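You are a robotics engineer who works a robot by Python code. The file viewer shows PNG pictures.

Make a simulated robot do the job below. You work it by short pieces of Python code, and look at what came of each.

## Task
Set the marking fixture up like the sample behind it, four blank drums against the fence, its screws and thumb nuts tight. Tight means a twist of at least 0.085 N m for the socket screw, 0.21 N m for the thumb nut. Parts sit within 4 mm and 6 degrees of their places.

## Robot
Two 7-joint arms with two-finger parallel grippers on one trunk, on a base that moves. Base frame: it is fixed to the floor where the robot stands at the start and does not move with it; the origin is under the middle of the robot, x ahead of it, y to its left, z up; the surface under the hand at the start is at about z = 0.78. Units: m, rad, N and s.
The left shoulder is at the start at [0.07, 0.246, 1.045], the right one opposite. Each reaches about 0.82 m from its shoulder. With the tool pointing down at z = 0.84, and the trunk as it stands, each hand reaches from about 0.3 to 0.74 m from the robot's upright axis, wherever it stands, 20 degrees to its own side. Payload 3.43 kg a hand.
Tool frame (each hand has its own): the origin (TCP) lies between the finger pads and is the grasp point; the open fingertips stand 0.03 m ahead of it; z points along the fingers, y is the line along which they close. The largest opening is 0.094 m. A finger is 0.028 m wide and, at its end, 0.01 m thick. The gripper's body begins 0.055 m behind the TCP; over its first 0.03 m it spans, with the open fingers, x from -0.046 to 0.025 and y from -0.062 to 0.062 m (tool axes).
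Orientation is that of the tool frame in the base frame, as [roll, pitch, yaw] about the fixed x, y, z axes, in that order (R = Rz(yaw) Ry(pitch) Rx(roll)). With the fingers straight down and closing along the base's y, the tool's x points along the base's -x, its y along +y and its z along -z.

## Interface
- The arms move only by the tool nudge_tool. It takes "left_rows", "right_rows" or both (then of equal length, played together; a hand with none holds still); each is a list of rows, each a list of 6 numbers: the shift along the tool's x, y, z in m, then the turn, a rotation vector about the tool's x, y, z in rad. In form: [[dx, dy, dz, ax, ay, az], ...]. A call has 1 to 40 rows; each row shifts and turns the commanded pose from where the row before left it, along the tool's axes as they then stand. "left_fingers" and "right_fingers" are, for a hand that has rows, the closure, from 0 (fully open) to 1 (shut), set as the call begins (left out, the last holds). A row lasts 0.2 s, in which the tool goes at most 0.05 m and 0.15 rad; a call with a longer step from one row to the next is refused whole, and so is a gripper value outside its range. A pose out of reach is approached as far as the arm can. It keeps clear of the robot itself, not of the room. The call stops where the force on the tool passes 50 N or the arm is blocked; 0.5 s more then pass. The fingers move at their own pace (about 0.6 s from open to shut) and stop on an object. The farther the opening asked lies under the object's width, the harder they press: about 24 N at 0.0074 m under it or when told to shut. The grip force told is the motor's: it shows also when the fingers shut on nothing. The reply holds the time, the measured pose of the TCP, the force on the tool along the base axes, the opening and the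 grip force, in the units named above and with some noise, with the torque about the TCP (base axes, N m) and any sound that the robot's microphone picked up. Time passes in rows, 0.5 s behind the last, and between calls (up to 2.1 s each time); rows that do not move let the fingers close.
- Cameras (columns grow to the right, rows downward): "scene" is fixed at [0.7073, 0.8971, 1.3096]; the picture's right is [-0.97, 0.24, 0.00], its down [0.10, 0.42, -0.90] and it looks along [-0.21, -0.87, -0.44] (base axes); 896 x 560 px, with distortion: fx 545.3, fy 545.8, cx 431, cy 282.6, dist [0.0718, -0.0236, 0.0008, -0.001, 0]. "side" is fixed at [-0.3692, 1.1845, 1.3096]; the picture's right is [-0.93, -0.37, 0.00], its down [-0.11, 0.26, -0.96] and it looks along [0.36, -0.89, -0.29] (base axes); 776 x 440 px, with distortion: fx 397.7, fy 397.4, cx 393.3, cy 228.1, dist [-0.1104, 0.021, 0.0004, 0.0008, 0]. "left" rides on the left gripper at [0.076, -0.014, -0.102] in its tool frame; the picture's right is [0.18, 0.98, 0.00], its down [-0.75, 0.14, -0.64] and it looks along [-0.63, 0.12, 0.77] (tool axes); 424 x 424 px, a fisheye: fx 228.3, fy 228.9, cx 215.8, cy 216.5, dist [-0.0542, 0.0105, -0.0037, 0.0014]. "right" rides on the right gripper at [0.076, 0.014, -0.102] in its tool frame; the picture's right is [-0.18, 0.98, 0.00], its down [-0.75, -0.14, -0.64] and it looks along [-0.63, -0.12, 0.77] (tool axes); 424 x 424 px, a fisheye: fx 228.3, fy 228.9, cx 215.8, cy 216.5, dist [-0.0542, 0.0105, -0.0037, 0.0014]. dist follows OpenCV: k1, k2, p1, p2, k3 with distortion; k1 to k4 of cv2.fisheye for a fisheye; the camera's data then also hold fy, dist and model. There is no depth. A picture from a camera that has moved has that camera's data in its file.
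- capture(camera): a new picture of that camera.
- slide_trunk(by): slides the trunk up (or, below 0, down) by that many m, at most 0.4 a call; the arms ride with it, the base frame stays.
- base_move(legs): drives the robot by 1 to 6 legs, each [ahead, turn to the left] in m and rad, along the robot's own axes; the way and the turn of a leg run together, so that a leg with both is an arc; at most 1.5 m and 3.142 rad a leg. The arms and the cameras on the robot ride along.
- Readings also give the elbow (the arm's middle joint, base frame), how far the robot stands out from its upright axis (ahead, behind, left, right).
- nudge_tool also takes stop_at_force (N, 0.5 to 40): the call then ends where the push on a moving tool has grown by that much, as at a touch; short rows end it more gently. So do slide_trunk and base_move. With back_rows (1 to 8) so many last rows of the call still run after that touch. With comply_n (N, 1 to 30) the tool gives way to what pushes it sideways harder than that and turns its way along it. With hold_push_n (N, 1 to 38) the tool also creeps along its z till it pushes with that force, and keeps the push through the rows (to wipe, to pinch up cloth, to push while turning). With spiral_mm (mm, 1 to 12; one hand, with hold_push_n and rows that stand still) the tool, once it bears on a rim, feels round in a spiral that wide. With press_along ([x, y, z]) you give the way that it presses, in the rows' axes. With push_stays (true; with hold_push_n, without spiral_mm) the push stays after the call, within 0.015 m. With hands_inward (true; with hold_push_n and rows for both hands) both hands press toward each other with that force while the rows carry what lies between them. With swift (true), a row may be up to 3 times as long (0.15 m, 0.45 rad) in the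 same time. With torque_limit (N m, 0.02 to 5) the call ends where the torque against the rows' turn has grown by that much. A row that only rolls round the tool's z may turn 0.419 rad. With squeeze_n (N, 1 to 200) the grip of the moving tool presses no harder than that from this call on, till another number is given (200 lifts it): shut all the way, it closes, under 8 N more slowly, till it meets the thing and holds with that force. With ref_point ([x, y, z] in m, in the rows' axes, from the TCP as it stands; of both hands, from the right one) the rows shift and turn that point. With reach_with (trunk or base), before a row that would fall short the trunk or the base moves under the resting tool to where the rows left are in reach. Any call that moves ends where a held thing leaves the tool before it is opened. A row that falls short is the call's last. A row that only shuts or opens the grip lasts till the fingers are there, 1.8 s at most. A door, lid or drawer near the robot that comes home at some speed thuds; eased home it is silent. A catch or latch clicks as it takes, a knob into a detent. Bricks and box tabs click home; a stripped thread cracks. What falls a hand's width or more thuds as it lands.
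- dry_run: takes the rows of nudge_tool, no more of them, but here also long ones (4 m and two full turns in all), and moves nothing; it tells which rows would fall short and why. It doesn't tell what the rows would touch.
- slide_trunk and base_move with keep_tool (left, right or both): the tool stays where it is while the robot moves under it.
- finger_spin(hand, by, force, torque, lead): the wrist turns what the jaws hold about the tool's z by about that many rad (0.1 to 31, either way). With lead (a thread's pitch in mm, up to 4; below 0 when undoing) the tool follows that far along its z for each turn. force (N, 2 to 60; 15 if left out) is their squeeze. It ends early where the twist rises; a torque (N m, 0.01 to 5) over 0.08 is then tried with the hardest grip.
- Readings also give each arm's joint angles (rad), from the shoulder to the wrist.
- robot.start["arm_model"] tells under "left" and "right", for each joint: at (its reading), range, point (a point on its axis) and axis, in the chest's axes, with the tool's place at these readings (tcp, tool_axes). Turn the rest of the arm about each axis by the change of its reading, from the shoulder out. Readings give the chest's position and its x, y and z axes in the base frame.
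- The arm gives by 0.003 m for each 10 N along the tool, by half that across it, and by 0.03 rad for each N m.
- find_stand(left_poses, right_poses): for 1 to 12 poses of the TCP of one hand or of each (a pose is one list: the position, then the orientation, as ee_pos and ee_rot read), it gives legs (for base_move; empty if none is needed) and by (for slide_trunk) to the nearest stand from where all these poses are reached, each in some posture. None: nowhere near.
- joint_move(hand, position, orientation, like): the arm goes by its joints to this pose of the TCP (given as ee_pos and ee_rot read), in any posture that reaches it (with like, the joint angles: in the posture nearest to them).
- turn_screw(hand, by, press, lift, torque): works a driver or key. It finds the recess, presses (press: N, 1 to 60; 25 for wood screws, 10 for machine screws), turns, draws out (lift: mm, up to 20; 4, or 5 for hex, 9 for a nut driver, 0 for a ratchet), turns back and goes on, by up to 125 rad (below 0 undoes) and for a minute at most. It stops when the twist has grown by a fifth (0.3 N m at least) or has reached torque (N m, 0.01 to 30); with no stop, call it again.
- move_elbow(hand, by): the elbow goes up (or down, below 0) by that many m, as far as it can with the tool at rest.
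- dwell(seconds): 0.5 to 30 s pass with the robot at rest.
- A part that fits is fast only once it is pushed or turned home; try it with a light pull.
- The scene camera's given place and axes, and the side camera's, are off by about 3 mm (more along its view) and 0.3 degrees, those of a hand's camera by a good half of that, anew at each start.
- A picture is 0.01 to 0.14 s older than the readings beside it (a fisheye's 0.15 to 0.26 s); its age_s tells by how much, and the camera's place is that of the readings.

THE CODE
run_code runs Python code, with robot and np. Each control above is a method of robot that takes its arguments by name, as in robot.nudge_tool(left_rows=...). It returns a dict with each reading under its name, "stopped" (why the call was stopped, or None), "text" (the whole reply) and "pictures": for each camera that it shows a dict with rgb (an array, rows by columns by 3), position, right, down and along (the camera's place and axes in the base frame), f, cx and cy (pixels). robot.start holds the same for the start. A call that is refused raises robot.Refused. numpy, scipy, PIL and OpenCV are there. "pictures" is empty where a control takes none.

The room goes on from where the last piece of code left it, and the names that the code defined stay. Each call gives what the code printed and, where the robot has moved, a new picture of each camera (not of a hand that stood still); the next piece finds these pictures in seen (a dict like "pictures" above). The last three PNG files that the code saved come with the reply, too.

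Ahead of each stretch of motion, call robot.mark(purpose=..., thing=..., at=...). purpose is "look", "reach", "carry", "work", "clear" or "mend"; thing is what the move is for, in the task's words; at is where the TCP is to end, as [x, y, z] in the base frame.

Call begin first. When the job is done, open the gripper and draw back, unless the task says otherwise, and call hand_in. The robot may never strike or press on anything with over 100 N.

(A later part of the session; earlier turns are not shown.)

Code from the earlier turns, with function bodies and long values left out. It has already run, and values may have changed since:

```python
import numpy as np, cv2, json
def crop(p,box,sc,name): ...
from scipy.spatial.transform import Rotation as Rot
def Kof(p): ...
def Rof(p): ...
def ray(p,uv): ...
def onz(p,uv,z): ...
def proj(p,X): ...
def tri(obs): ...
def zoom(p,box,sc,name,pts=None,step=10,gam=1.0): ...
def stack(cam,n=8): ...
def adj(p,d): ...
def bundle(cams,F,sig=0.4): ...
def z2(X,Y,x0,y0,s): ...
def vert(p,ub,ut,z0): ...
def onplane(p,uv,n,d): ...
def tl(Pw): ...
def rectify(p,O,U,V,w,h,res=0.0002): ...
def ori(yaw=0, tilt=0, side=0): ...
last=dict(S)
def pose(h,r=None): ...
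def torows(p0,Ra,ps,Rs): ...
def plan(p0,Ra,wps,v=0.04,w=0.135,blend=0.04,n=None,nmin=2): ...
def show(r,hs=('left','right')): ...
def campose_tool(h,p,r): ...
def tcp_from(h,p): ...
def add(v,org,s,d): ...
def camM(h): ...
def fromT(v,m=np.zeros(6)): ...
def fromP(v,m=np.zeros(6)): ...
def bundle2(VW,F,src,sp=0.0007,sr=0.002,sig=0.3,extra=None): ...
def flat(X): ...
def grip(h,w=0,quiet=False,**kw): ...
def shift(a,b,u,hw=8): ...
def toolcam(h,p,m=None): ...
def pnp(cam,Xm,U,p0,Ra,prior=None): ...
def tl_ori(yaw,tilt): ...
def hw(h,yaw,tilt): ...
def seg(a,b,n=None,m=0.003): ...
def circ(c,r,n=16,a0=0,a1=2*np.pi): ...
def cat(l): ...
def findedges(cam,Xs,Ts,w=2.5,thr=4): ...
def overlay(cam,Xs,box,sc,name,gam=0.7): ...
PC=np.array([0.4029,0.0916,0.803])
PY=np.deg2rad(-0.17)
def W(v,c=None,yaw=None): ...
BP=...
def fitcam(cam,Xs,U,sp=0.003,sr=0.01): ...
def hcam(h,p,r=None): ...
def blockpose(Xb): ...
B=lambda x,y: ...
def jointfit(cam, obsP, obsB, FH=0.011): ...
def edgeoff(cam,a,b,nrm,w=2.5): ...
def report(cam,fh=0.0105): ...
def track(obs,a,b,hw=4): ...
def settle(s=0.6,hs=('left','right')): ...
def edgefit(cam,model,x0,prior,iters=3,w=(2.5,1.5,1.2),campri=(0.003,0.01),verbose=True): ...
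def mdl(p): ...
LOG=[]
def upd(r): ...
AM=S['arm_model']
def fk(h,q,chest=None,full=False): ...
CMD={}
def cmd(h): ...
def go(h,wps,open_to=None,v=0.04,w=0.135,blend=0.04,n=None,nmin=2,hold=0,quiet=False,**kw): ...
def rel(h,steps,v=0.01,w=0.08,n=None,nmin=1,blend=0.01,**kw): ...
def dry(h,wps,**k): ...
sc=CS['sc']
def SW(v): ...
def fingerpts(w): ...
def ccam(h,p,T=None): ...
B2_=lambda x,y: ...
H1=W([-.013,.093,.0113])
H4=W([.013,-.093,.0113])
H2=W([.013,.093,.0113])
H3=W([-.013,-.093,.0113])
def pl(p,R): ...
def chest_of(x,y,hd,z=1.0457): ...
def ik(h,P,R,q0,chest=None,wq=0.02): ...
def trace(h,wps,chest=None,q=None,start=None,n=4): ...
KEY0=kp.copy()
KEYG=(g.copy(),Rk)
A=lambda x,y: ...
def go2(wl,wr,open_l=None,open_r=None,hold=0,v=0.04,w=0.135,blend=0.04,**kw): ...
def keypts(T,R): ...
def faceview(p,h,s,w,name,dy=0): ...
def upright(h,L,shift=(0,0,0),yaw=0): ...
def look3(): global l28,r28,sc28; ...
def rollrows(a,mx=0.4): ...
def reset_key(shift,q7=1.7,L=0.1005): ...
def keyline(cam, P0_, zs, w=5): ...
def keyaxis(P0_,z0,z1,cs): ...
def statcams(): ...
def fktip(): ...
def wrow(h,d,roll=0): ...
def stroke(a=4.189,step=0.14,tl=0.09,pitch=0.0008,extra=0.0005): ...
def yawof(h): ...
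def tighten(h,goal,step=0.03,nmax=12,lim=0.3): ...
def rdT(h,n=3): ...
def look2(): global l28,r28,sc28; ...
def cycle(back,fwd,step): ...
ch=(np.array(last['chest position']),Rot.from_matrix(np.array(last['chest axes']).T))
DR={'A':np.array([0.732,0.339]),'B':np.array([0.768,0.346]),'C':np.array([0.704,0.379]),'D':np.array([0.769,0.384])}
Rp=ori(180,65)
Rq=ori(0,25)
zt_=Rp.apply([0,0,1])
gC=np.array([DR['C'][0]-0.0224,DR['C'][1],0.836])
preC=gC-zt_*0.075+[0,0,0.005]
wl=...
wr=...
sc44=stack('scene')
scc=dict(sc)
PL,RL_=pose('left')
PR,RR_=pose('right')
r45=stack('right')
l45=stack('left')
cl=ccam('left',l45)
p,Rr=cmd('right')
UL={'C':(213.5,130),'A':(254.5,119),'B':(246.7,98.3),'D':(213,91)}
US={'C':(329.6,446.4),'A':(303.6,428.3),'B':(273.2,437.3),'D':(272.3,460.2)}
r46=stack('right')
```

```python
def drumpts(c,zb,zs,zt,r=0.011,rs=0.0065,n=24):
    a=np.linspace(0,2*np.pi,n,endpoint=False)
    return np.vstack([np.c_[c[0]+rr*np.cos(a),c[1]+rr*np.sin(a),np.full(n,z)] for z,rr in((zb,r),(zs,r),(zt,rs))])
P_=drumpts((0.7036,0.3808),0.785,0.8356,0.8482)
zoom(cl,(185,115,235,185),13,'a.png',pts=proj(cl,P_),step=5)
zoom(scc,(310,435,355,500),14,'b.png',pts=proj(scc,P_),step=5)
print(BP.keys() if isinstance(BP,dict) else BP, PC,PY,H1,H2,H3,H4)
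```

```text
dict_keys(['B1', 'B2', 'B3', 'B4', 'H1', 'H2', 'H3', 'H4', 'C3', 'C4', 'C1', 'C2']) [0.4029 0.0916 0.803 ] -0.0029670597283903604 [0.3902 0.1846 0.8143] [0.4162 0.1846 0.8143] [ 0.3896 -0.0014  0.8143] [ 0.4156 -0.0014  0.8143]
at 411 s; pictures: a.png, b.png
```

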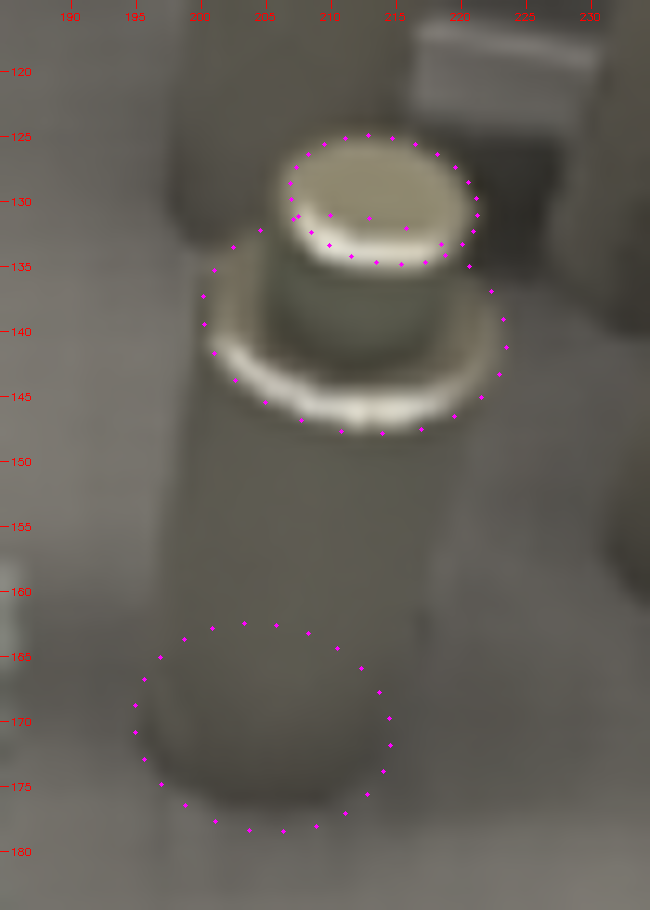

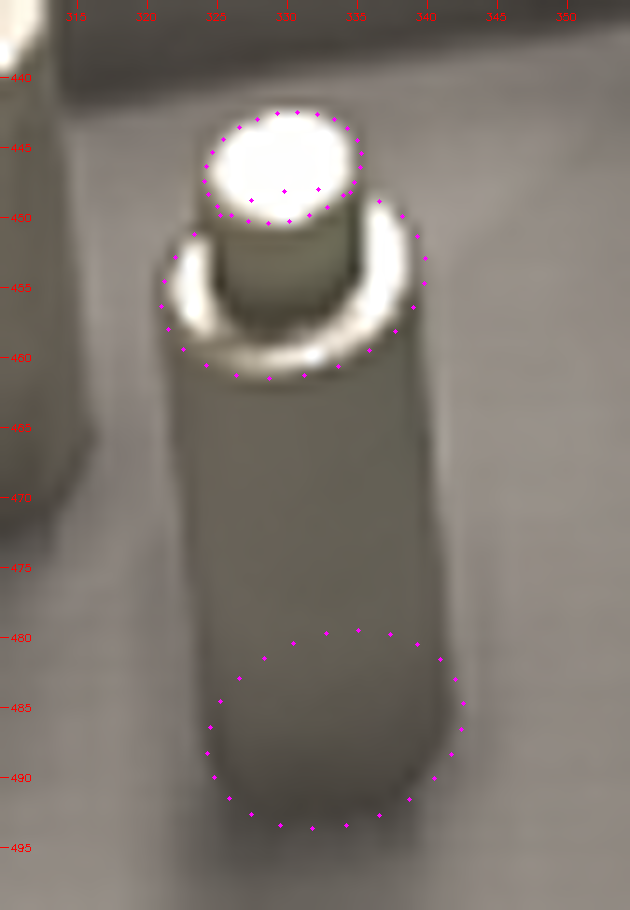

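```python
DR={'C':np.array([0.7036,0.3809]),'A':np.array([0.732,0.3419]),'B':np.array([0.7675,0.3493]),'D':np.array([0.768,0.3874])}
gD={k:np.array([v[0]-0.0229,v[1],0.839]) for k,v in DR.items()}
VY=[PC[1]+d for d in (-0.057,-0.019,0.019,0.057)]
def carrywps(g,y,zend=0.868):
    return [(g+[-0.008,0,0.05],Rp),(np.array([0.57,0.32,0.96]),ori(-125,50)),(np.array([0.44,0.12+y/2,0.96]),ori(-55,35)),(np.array([0.361,y,0.925]),Rq),(np.array([0.361,y,zend]),Rq)]
q=np.array(last['left_joint angles'])
for k,y in zip('CABD',VY):
    print(k)
    q1=trace('left',[(gD[k],Rp)],ch,q=q,start=cmd('left'))
    trace('left',carrywps(gD[k],y,0.8515),ch,q=q1,start=(gD[k],Rp))
for k in 'CABD': dry('left',[(gD[k],Rp)])
dry('left',[(gD['C'],Rp)]+carrywps(gD['C'],VY[0],0.8515),v=0.045,w=0.145)
```

```text
C
left [0.6807 0.3809 0.839 ] err mm 0.0 worst 0.0 ang 0.000 [ 1.76  0.62  0.89  1.34 -2.86 -0.37 -1.19] elbow [0.22 0.46 1.07]
left [0.6727 0.3809 0.889 ] err mm 0.0 worst 0.0 ang 0.000 [ 1.95  0.63  0.78  1.44 -2.71 -0.37 -1.24] elbow [0.21 0.46 1.12]
left [0.57 0.32 0.96] err mm 0.0 worst 0.0 ang 0.000 [ 2.35  0.74  0.74  1.88 -1.76 -0.69 -0.86] elbow [0.14 0.47 1.19]
left [0.44   0.1373 0.96  ] err mm 0.0 worst 0.0 ang 0.000 [ 2.57  0.39  0.9   2.17 -1.27 -0.96  0.75] elbow [0.15 0.38 1.27]
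left [0.361  0.0346 0.925 ] err mm 0.0 worst 0.0 ang 0.000 [ 2.73  0.01  1.01  2.15 -0.88 -0.83  1.75] elbow [0.14 0.26 1.3 ]
left [0.361  0.0346 0.8515] err mm 0.0 worst 0.0 ang 0.000 [ 2.69 -0.2   0.91  2.16 -1.13 -0.59  1.93] elbow [0.17 0.21 1.29]
A
left [0.7091 0.3419 0.839 ] err mm 0.0 worst 0.0 ang 0.000 [ 1.76  0.45  0.84  1.22 -2.8  -0.38 -1.12] elbow [0.25 0.42 1.08]
left [0.7011 0.3419 0.889 ] err mm 0.0 worst 0.0 ang 0.000 [ 1.93  0.46  0.74  1.33 -2.65 -0.37 -1.17] elbow [0.24 0.42 1.12]
left [0.57 0.32 0.96] err mm 0.0 worst 0.0 ang 0.000 [ 2.39  0.7   0.68  1.88 -1.76 -0.64 -0.84] elbow [0.14 0.46 1.2 ]
left [0.44   0.1563 0.96  ] err mm 0.0 worst 0.0 ang 0.000 [ 2.63  0.41  0.83  2.19 -1.27 -0.89  0.69] elbow [0.14 0.38 1.27]
left [0.361  0.0726 0.925 ] err mm 0.0 worst 0.0 ang 0.000 [ 2.79  0.08  0.92  2.24 -0.89 -0.75  1.66] elbow [0.13 0.28 1.31]
left [0.361  0.0726 0.8515] err mm 0.0 worst 0.0 ang 0.000 [ 2.76 -0.17  0.82  2.25 -1.18 -0.47  1.87] elbow [0.15 0.21 1.3 ]
B
left [0.7446 0.3493 0.839 ] err mm 0.0 worst 0.0 ang 0.000 [ 1.71  0.31  0.78  0.96 -2.75 -0.22 -1.16] elbow [0.27 0.39 1.06]
left [0.7366 0.3493 0.889 ] err mm 0.0 worst 0.0 ang 0.000 [ 1.89  0.32  0.66  1.09 -2.62 -0.22 -1.16] elbow [0.26 0.39 1.11]
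left [0.57 0.32 0.96] err mm 0.0 worst 0.0 ang 0.000 [ 2.48  0.6   0.54  1.88 -1.76 -0.52 -0.8 ] elbow [0.15 0.44 1.23]
left [0.44   0.1753 0.96  ] err mm 0.0 worst 0.0 ang 0.000 [ 2.75  0.36  0.7   2.21 -1.23 -0.74  0.58] elbow [0.12 0.37 1.29]
left [0.361  0.1106 0.925 ] err mm 0.0 worst 0.0 ang 0.000 [ 2.91  0.08  0.78  2.31 -0.81 -0.6   1.45] elbow [0.1  0.28 1.32]
left [0.361  0.1106 0.8515] err mm 0.0 worst 0.0 ang 0.000 [ 2.9  -0.25  0.69  2.32 -1.03 -0.22  1.61] elbow [0.12 0.19 1.31]
D
left [0.7451 0.3874 0.839 ] err mm 0.0 worst 0.0 ang 0.000 [ 1.69  0.35  0.78  0.89 -2.83 -0.12 -1.17] elbow [0.27 0.4  1.06]
left [0.7371 0.3874 0.889 ] err mm 0.0 worst 0.0 ang 0.000 [ 1.87  0.36  0.64  1.03 -2.72 -0.12 -1.14] elbow [0.26 0.4  1.1 ]
left [0.57 0.32 0.96] err mm 0.0 worst 0.0 ang 0.000 [ 2.55  0.49  0.44  1.88 -1.77 -0.4  -0.75] elbow [0.15 0.42 1.25]
left [0.44   0.1943 0.96  ] err mm 0.0 worst 0.0 ang 0.000 [ 2.83  0.31  0.59  2.22 -1.17 -0.61  0.46] elbow [0.1  0.35 1.3 ]
left [0.361  0.1486 0.925 ] err mm 0.0 worst 0.0 ang 0.000 [ 2.97  0.13  0.66  2.37 -0.79 -0.53  1.31] elbow [0.08 0.29 1.33]
left [0.361  0.1486 0.8515] err mm 0.0 worst 0.0 ang 0.000 [ 2.93 -0.24  0.58  2.38 -1.   -0.11  1.44] elbow [0.11 0.19 1.31]
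4 every row is in reach
5 every row is in reach
6 every row is in reach
6 every row is in reach
29 every row is in reach
at 411 s; pictures: scene, side
```

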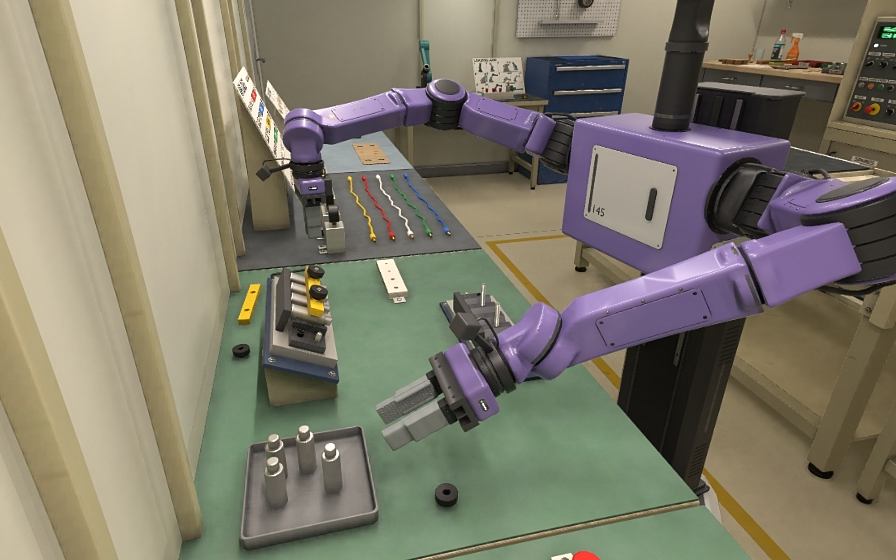

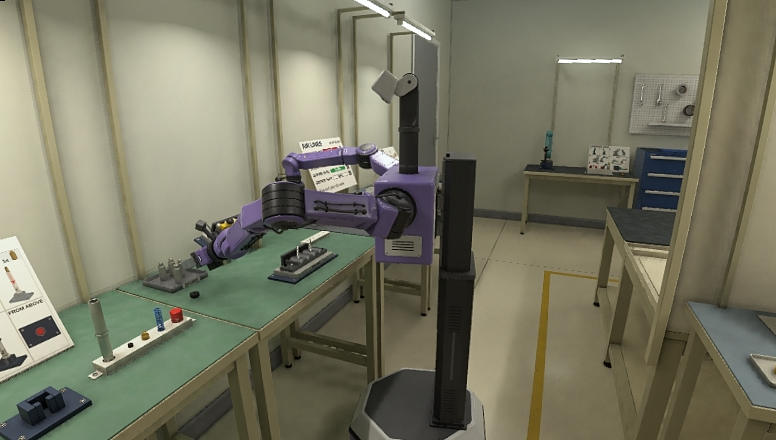

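```python
robot.mark(purpose='reach',thing='first drum',at=gD['C'].tolist())
r=go('left',[(gD['C'],Rp)],v=0.016,hold=2)
l47=stack('left');cl=ccam('left',l47)
zoom(l47,(160,110,270,230),7,'a.png',pts=proj(cl,drumpts(DR['C'],0.7865,0.836,0.848,r=0.0107)))
s47=stack('scene');scc['rgb']=s47['rgb'];zoom(scc,(290,420,390,510),8,'b.png',pts=proj(scc,gD['C']+Rp.apply(fingerpts(0.036))))
```

```text
left p [0.6808 0.3821 0.8391] z [ 0.907  0.004 -0.422] x [0.422 0.003 0.907] F [-0.8, 0.2, -0.2] T [0.0, -0.01, 0.0] w 0.0366 g 0.1 q [1.723, 0.658, 0.986, 1.351, -2.742, -0.396, -1.361]
t 412.9 stopped None ["left joints allow a turn about the tool's z of: [1.745, -5.585]"]
at 413 s; pictures: scene, left, side, a.png, b.png
```

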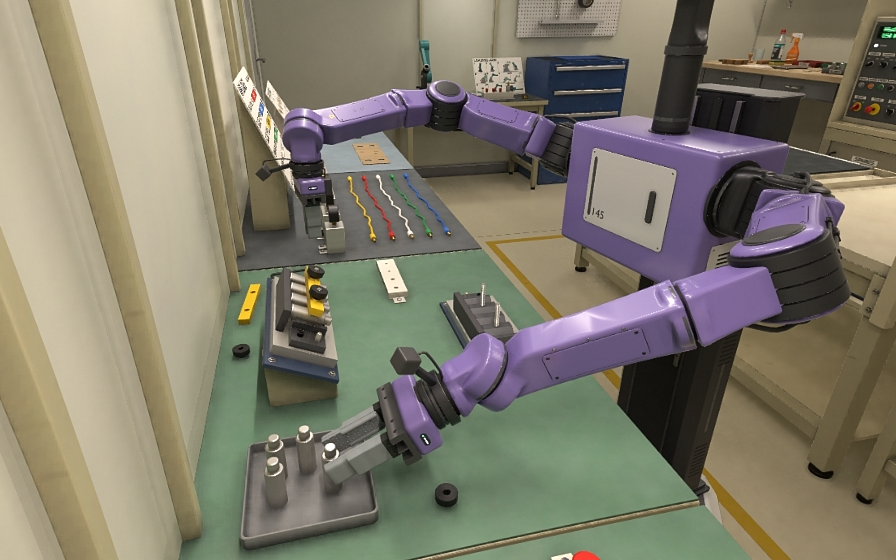

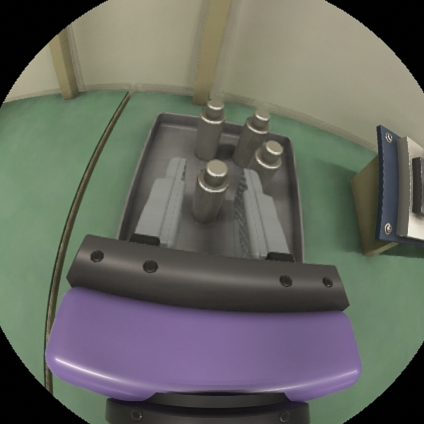

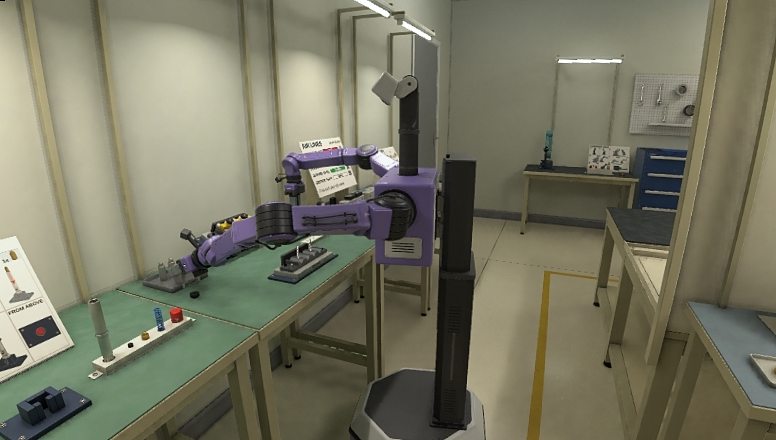

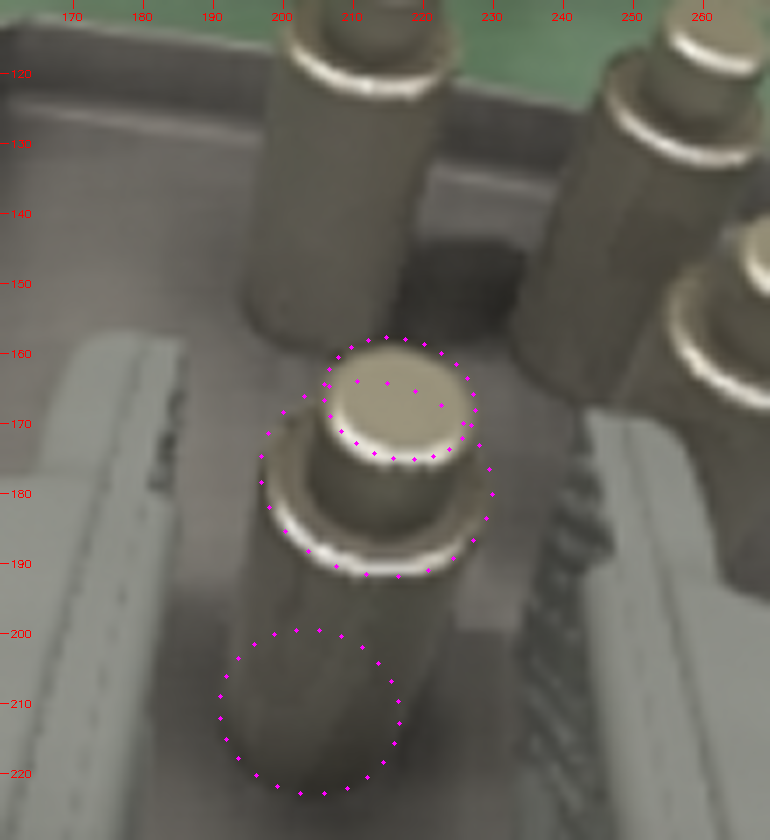

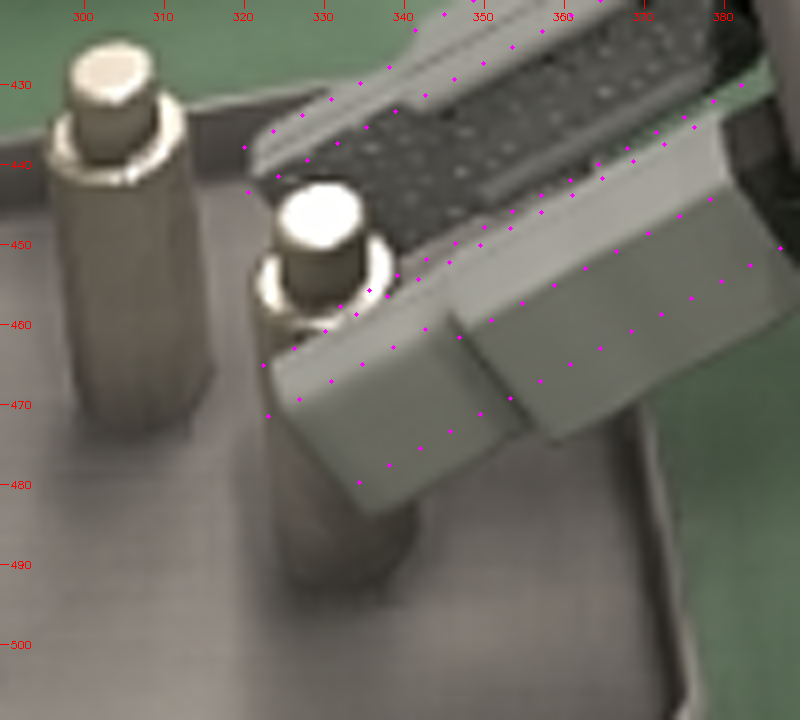

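```python
r=grip('left',0)
l48=stack('left')
assert 0.017<r['left_width']<0.024
robot.mark(purpose='carry',thing='first drum into its V',at=[0.361,VY[0],0.8515])
r=go('left',carrywps(gD['C'],VY[0],0.872),hold=2)
l49=stack('left');cl=ccam('left',l49)
# drum in the tool frame as gripped
DT=Rp.inv().apply(drumpts(DR['C'],0.7865,0.836,0.848,r=0.0107)-gD['C'])
zoom(l49,(150,110,280,240),7,'a.png',pts=proj(toolcam('left',l49),DT),gam=0.7)
zoom(l48,(150,110,280,240),7,'b.png',pts=proj(toolcam('left',l48),DT),gam=0.7)
s49=stack('scene');scc['rgb']=s49['rgb'];p,Rr=cmd('left');zoom(scc,(440,260,550,370),8,'c.png',pts=proj(scc,p+Rr.apply(DT)),gam=0.7)
```

```text
left p [0.6808 0.3821 0.8393] z [ 0.907  0.004 -0.422] x [0.422 0.002 0.907] F [-0.9, -0.3, 1.2] T [0.03, 0.04, 0.01] w 0.0212 g 23.9 q [1.723, 0.656, 0.986, 1.351, -2.742, -0.396, -1.361]
t 413.4 stopped None ["left joints allow a turn about the tool's z of: [1.92, -5.585]"]
left p [0.364  0.0321 0.8738] z [ 0.421  0.001 -0.907] x [-0.907 -0.008 -0.421] F [-0.4, -0.2, -1.8] T [0.0, 0.09, 0.0] w 0.0212 g 23.6 q [2.485, 0.016, 1.047, 2.145, -1.162, -0.949, 2.004]
t 419.9 stopped None ["left joints allow a turn about the tool's z of: [5.236, -1.571]"]
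at 420 s; pictures: scene, left, side, a.png, b.png, c.png
```

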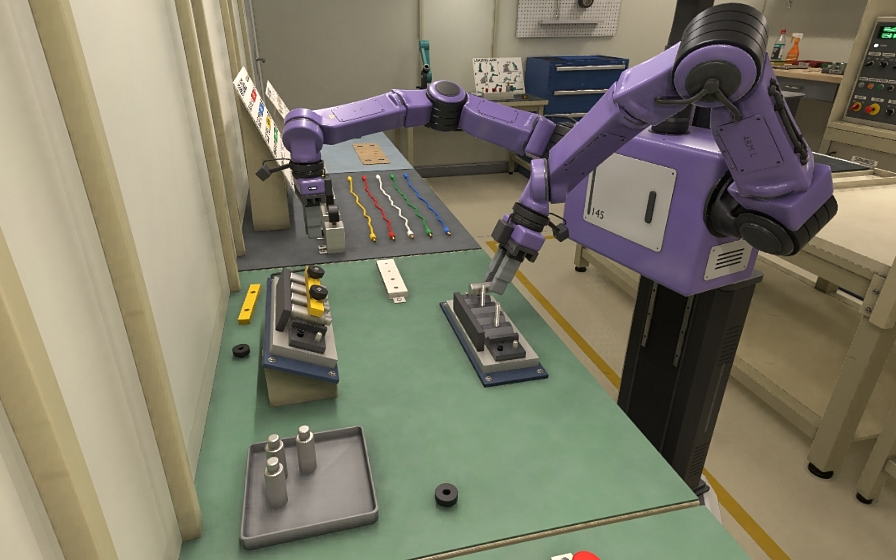

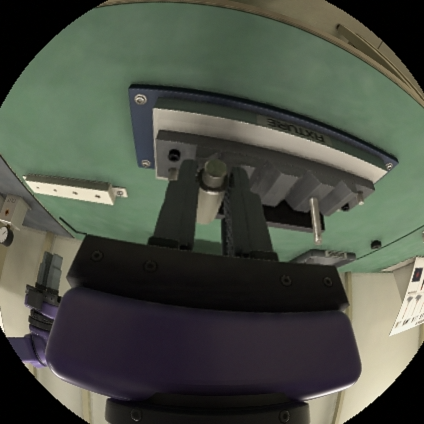

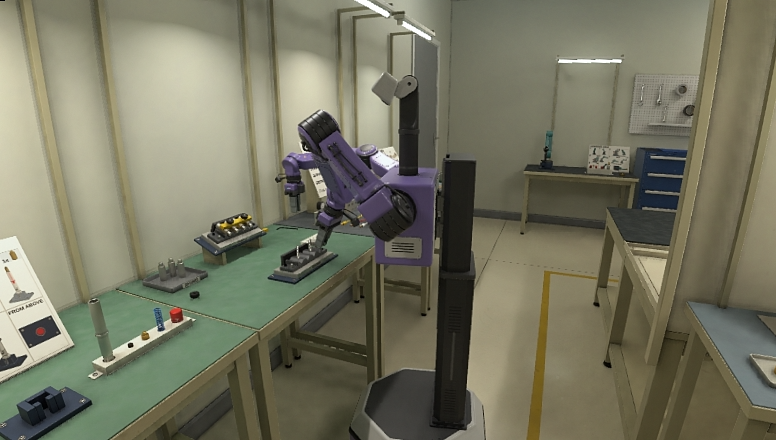

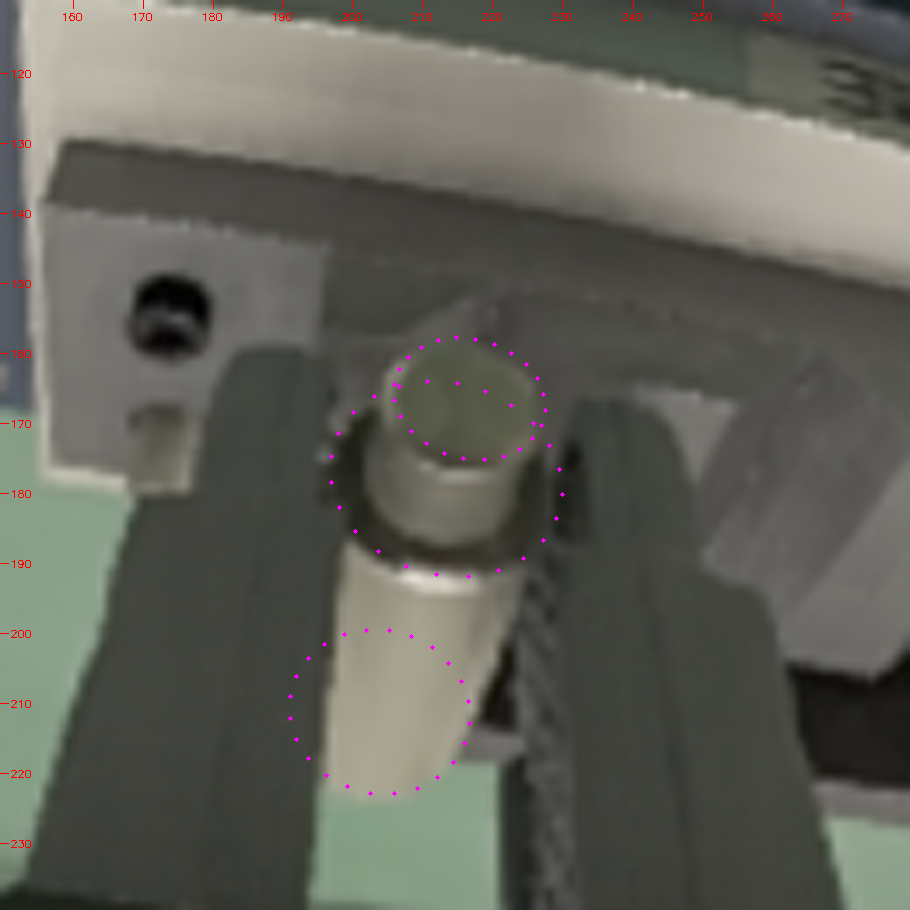

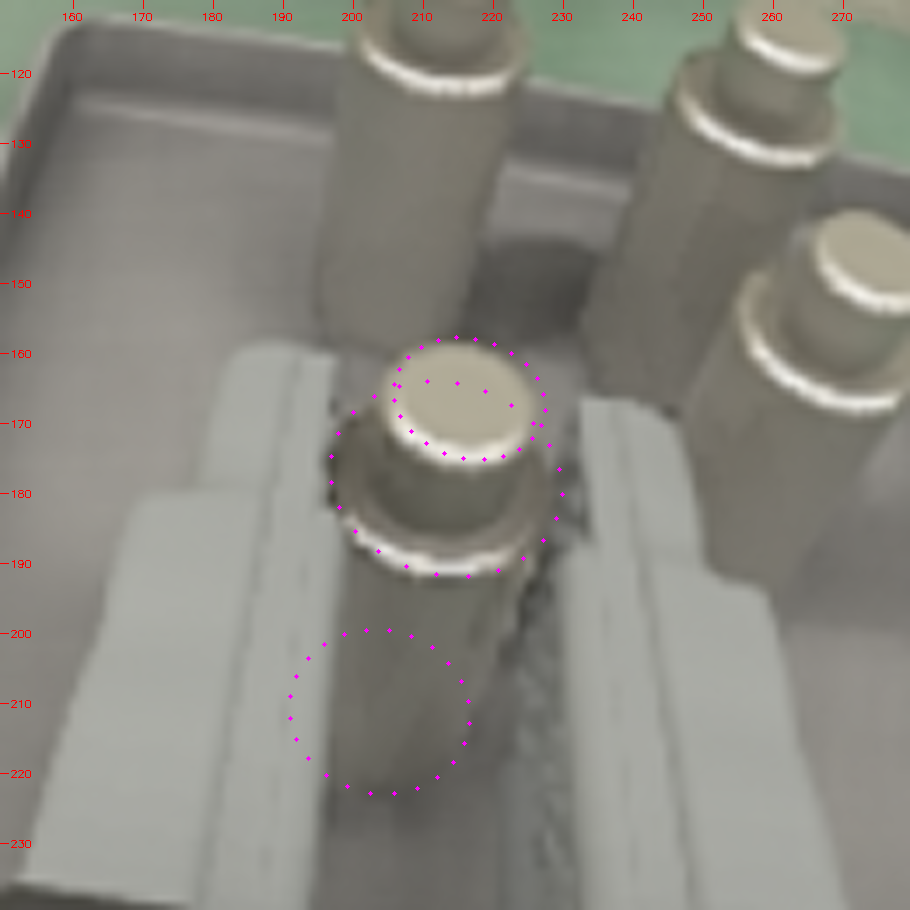

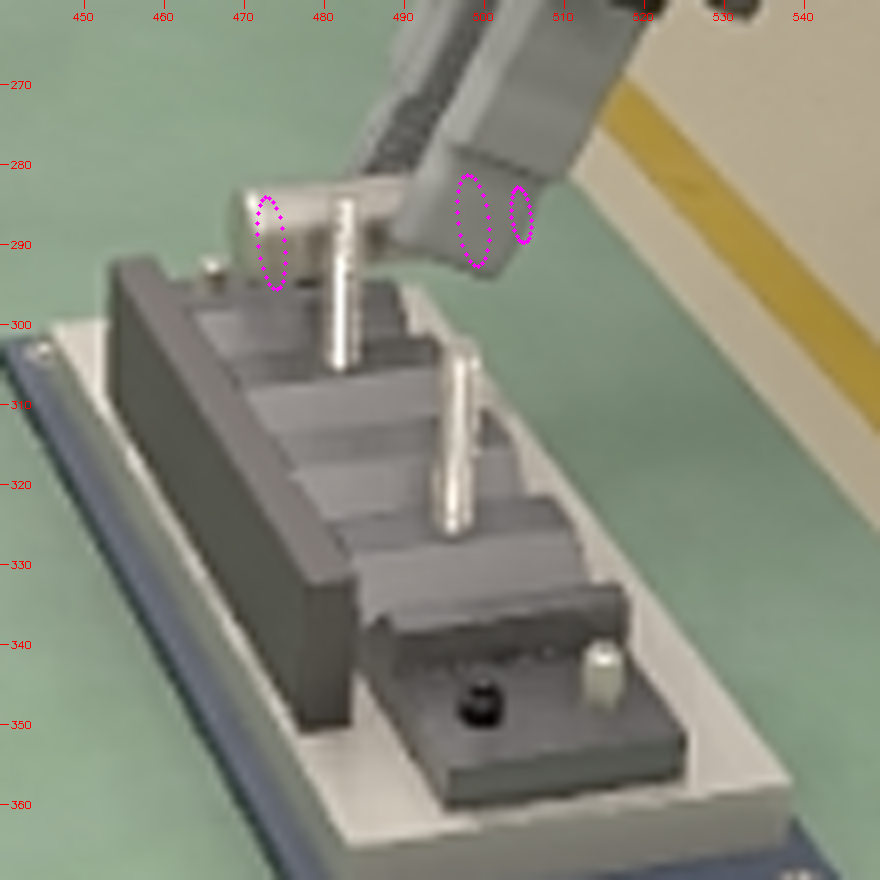

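```python
def vprof(x,top=0.824,hw=0.0105):
    P=[]
    for y in VY:
        P+=[[x,y-hw,top],[x,y,top-hw],[x,y+hw,top]]
    return np.array(P)
clm=ccam('left',l49,pose('left'))
ptsB=np.vstack([vprof(0.377),[H3+[0,0,0.005],H1+[0,0,0.012],H4+[0,0,0.012]],[W(np.array([-0.026,y,0.0113])) for y in(-0.11,-0.1)],[BP[k] if BP[k][2]>0.5 else W(BP[k]) for k in BP if k[0] in 'BC'],[[0.403,PC[1]+0.038,0.8695],[0.403,PC[1]+0.038,0.824]]])
zoom(l49,(120,80,400,260),4,'a.png',pts=proj(clm,ptsB),gam=0.6)
zoom(l49,(230,140,370,250),8,'b.png',pts=proj(clm,ptsB),gam=0.6)
```

```text
at 420 s; pictures: a.png, b.png
```

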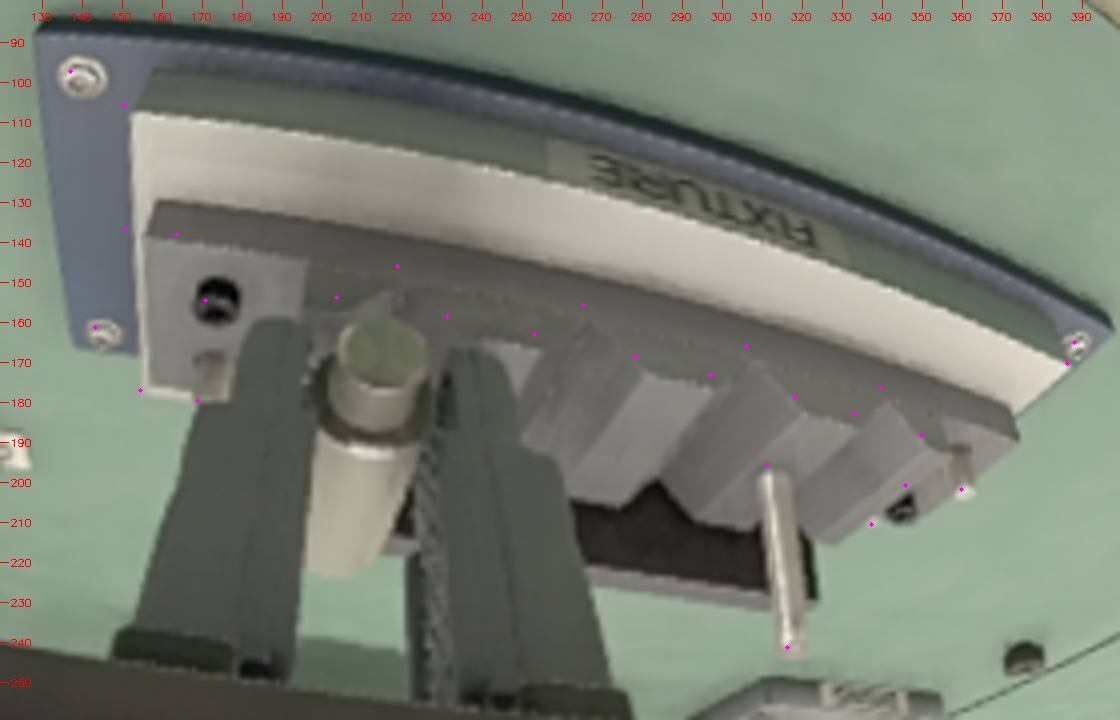

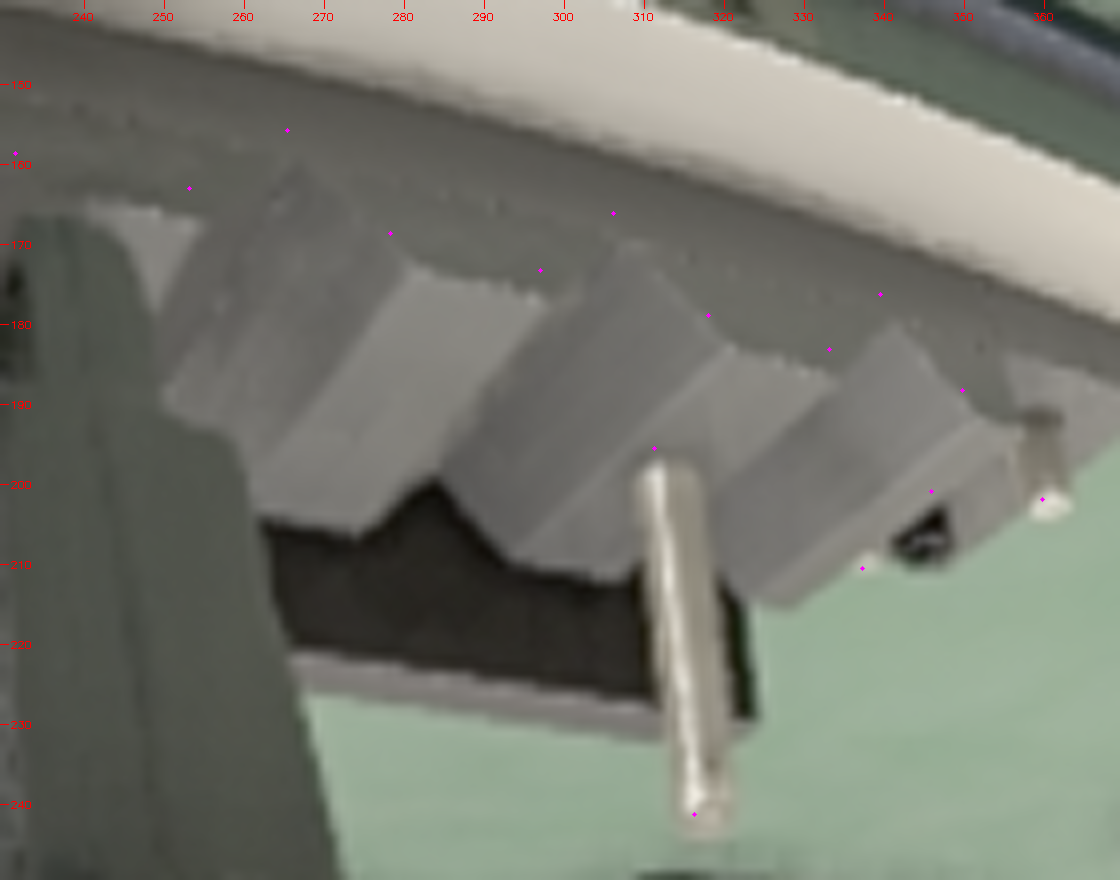

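```python
print(BP)
Bw={k:(BP[k] if BP[k][2]>0.5 else W(BP[k])) for k in BP}
for k in Bw: print(k,Bw[k],proj(clm,Bw[k]))
```

```text
{'B1': [-0.0437, 0.1293, -0.0154], 'B2': [0.0437, 0.1293, -0.0154], 'B3': [-0.0437, -0.1293, -0.0154], 'B4': [0.0437, -0.1293, -0.0154], 'H1': [-0.013, 0.093, 0], 'H2': [0.013, 0.093, 0], 'H3': [-0.013, -0.093, 0], 'H4': [0.013, -0.093, 0], 'C3': [-0.048, -0.113, 0], 'C4': [0.048, -0.113, 0], 'C1': [-0.048, 0.113, 0], 'C2': [0.048, 0.113, 0]}
B1 [0.3596 0.221  0.7876] [388.1214 165.1069]
B2 [0.447  0.2208 0.7876] [345.9876 200.9105]
B3 [ 0.3588 -0.0376  0.7876] [137.1595  97.3338]
B4 [ 0.4462 -0.0378  0.7876] [143.313  161.4444]
H1 [0.3902 0.1846 0.803 ] [355.1645 182.8335]
H2 [0.4162 0.1846 0.803 ] [341.7718 194.453 ]
H3 [ 0.3896 -0.0014  0.803 ] [174.7056 140.2324]
H4 [ 0.4156 -0.0014  0.803 ] [173.659  159.1477]
C3 [ 0.3546 -0.0213  0.803 ] [150.7359 105.8013]
C4 [ 0.4506 -0.0215  0.803 ] [154.5166 177.0608]
C1 [0.3552 0.2047 0.803 ] [386.4848 170.2707]
C2 [0.4512 0.2045 0.803 ] [337.3034 210.5184]
at 420 s; pictures: none, as the robot has not moved
```

```python
Xs=np.array([Bw['B3'],Bw['B4'],Bw['B1'],Bw['C3'],Bw['C4'],Bw['C1'],[0.403,PC[1]+0.038,0.8695]])
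U_=np.array([(139.7,98.5),(145.3,162.7),(388.6,166),(152.5,107.5),(156.5,178.7),(386.7,171.3),(317.5,242.5)])
cf,dx,res=fitcam(clm,Xs,U_,sr=0.005);print(dx,res)
Tm=pose('left')
print('tcp by camera',np.array(cf['position'])-np.array(clm['position'])+Tm[0])
for u in [(281,172.5),(297.5,177),(321,182.6),(334,186.5),(255,167),(267,160),(308,169.5),(341,179.5)]:
    print(u,onplane(cf,u,[0.377,0,0],[1,0,0]) if False else '', onz(cf,u,0.824), onz(cf,u,0.826))
print('block bottom front',onz(cf,(159,129.5),0.803),onz(cf,(250,141),0.803),'flange top',onz(cf,(156,138.7),0.8143))
def onx(c,u,x):
    d=ray(c,u)[0];o=np.array(c['position']);return o+d*(x-o[0])/d[0]
xf=onz(cf,(250,141),0.803)[0]
for u in [(281,172.5),(297.5,177),(321,182.6),(334,186.5),(255,167),(267,160),(308,169.5),(341,179.5)]: print(u,onx(cf,u,xf))
print('rear',[onx(cf,u,0.436) for u in [(274,206.5),(283.7,199.5),(293.5,210)]])
```

```text
[-0.0008 -0.0013  0.0004 -0.0012  0.004  -0.0027] [-0.4  0.4 -0.2  0.1  0.   0.2  0.5 -0.  -0.2 -0.3  0.3  0.1 -0.  -0.3]
tcp by camera [0.3632 0.0308 0.8742]
(281, 172.5)  [0.3795 0.0852 0.824 ] [0.3771 0.0839 0.826 ]
(297.5, 177)  [0.3801 0.1008 0.824 ] [0.3777 0.0993 0.826 ]
(321, 182.6)  [0.3795 0.1246 0.824 ] [0.3771 0.1227 0.826 ]
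(334, 186.5)  [0.3798 0.1399 0.824 ] [0.3774 0.1377 0.826 ]
(255, 167)  [0.3798 0.0631 0.824 ] [0.3774 0.0622 0.826 ]
(267, 160)  [0.3687 0.069  0.824 ] [0.3665 0.068  0.826 ]
(308, 169.5)  [0.3678 0.1043 0.824 ] [0.3656 0.1027 0.826 ]
(341, 179.5)  [0.368  0.1396 0.824 ] [0.3658 0.1374 0.826 ]
block bottom front [ 0.3776 -0.0167  0.803 ] [0.3734 0.0573 0.803 ] flange top [ 0.377  -0.0163  0.8143]
(281, 172.5) [0.3734 0.0821 0.8291]
(297.5, 177) [0.3734 0.0966 0.8296]
(321, 182.6) [0.3734 0.1197 0.8291]
(334, 186.5) [0.3734 0.134  0.8294]
(255, 167) [0.3734 0.0609 0.8293]
(267, 160) [0.3734 0.0709 0.8197]
(308, 169.5) [0.3734 0.1083 0.8188]
(341, 179.5) [0.3734 0.145  0.819 ]
rear [array([0.436 , 0.1026, 0.8228]), array([0.436 , 0.1145, 0.8121]), array([0.436 , 0.1256, 0.8227])]
at 420 s; pictures: none, as the robot has not moved
```

```python
p,Rr=cmd('left');d=np.array([0.361,VY[0]+0.0002,0])-np.array([0.3632,0.0308,0])
r=go('left',[(p+d+[0,0,-0.010],Rr),(p+d+[0,0,-0.026],Rr)],v=0.005,stop_at_force=3,blend=0.004)
l50=stack('left');zoom(l50,(150,110,280,240),7,'a.png',pts=proj(toolcam('left',l50),DT),gam=0.6)
s50=stack('scene');scc['rgb']=s50['rgb'];p,Rr=pose('left');zoom(scc,(440,260,550,370),8,'c.png',pts=proj(scc,p+Rr.apply(DT)),gam=0.7)
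```

```text
left p [0.3604 0.0368 0.8568] z [ 0.421  0.001 -0.907] x [-0.907 -0.008 -0.421] F [-0.1, -0.2, -1.7] T [0.01, 0.03, 0.0] w 0.0212 g 24.0 q [2.47, 0.002, 1.016, 2.171, -1.237, -0.913, 2.053]
t 421.8 stopped stopped in row 7 (left hand): the force on the tool changed by as much as was asked; the commanded pose now lies on the row's line, as far along as the tool got ["left joints allow a turn about the tool's z of: [5.236, -1.396]", "stopped in row 7 (left hand): the force on the tool changed by as much as was asked; the commanded pose now lies on the row's line, as far along as the tool got"]
at 422 s; pictures: scene, left, side, a.png, c.png
```

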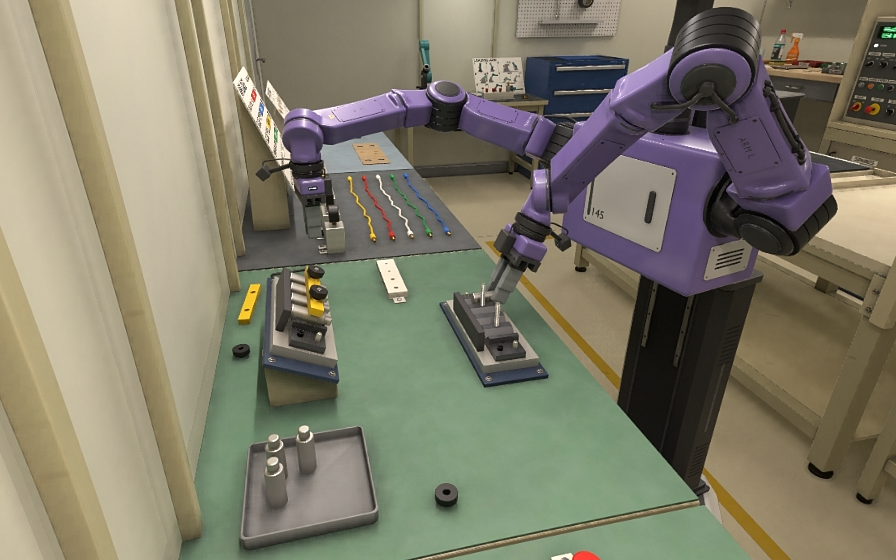

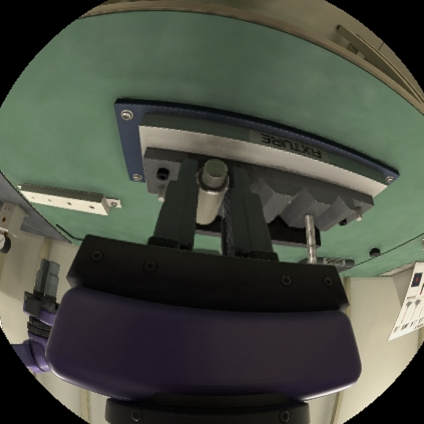

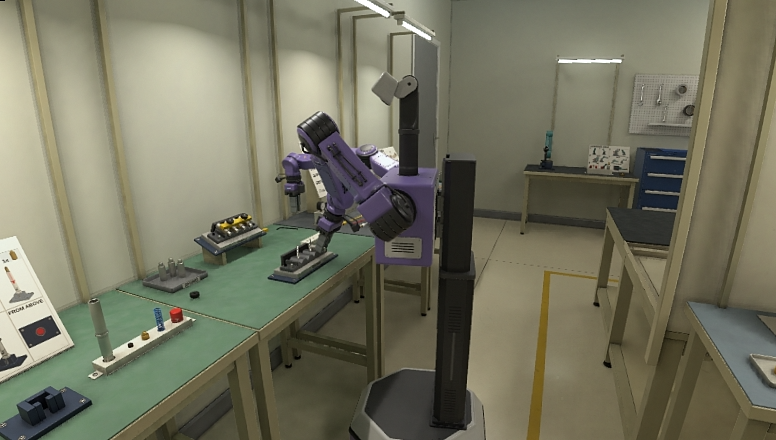

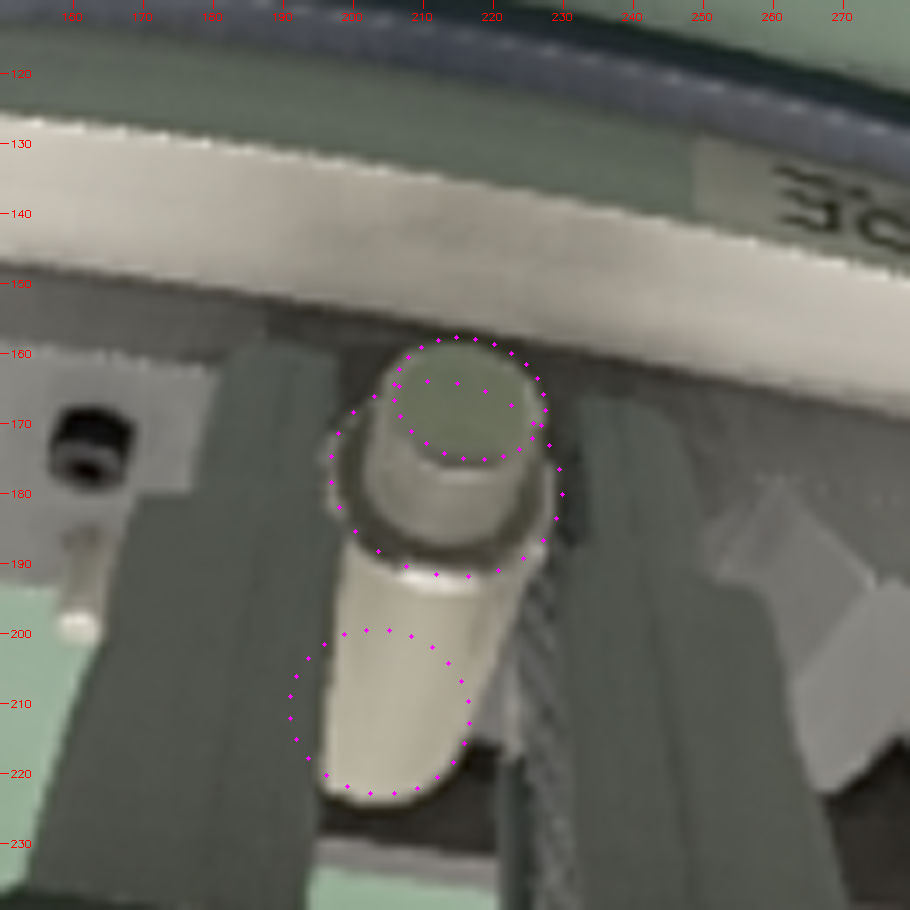

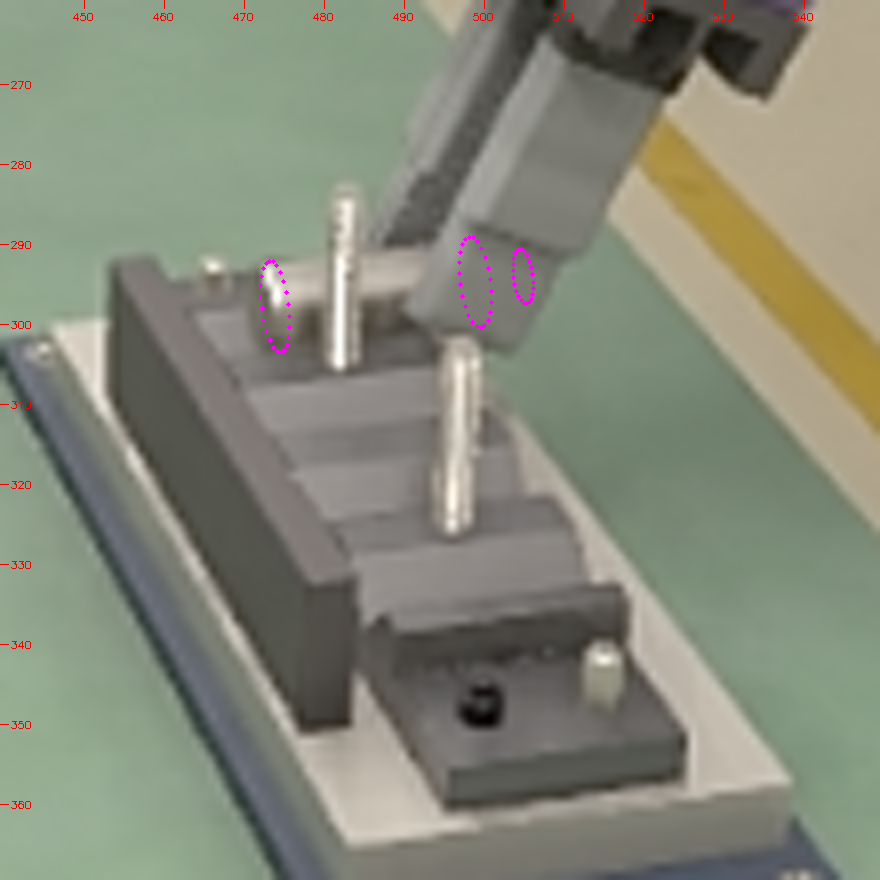

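```python
zoom(s49,(480,305,525,345),20,'a.png',gam=0.6,step=5)
zoom(l50,(240,150,370,270),8,'b.png',gam=0.6)
for l in LOG[-3:]: print(l['time'],l['left_ee_pos'],l['left_ft_force'])
```

```text
413.4 [0.6808, 0.3821, 0.8393] [-0.9, -0.3, 1.2]
419.9 [0.364, 0.0321, 0.8738] [-0.4, -0.2, -1.8]
421.8 [0.3604, 0.0368, 0.8568] [-0.1, -0.2, -1.7]
at 422 s; pictures: a.png, b.png
```

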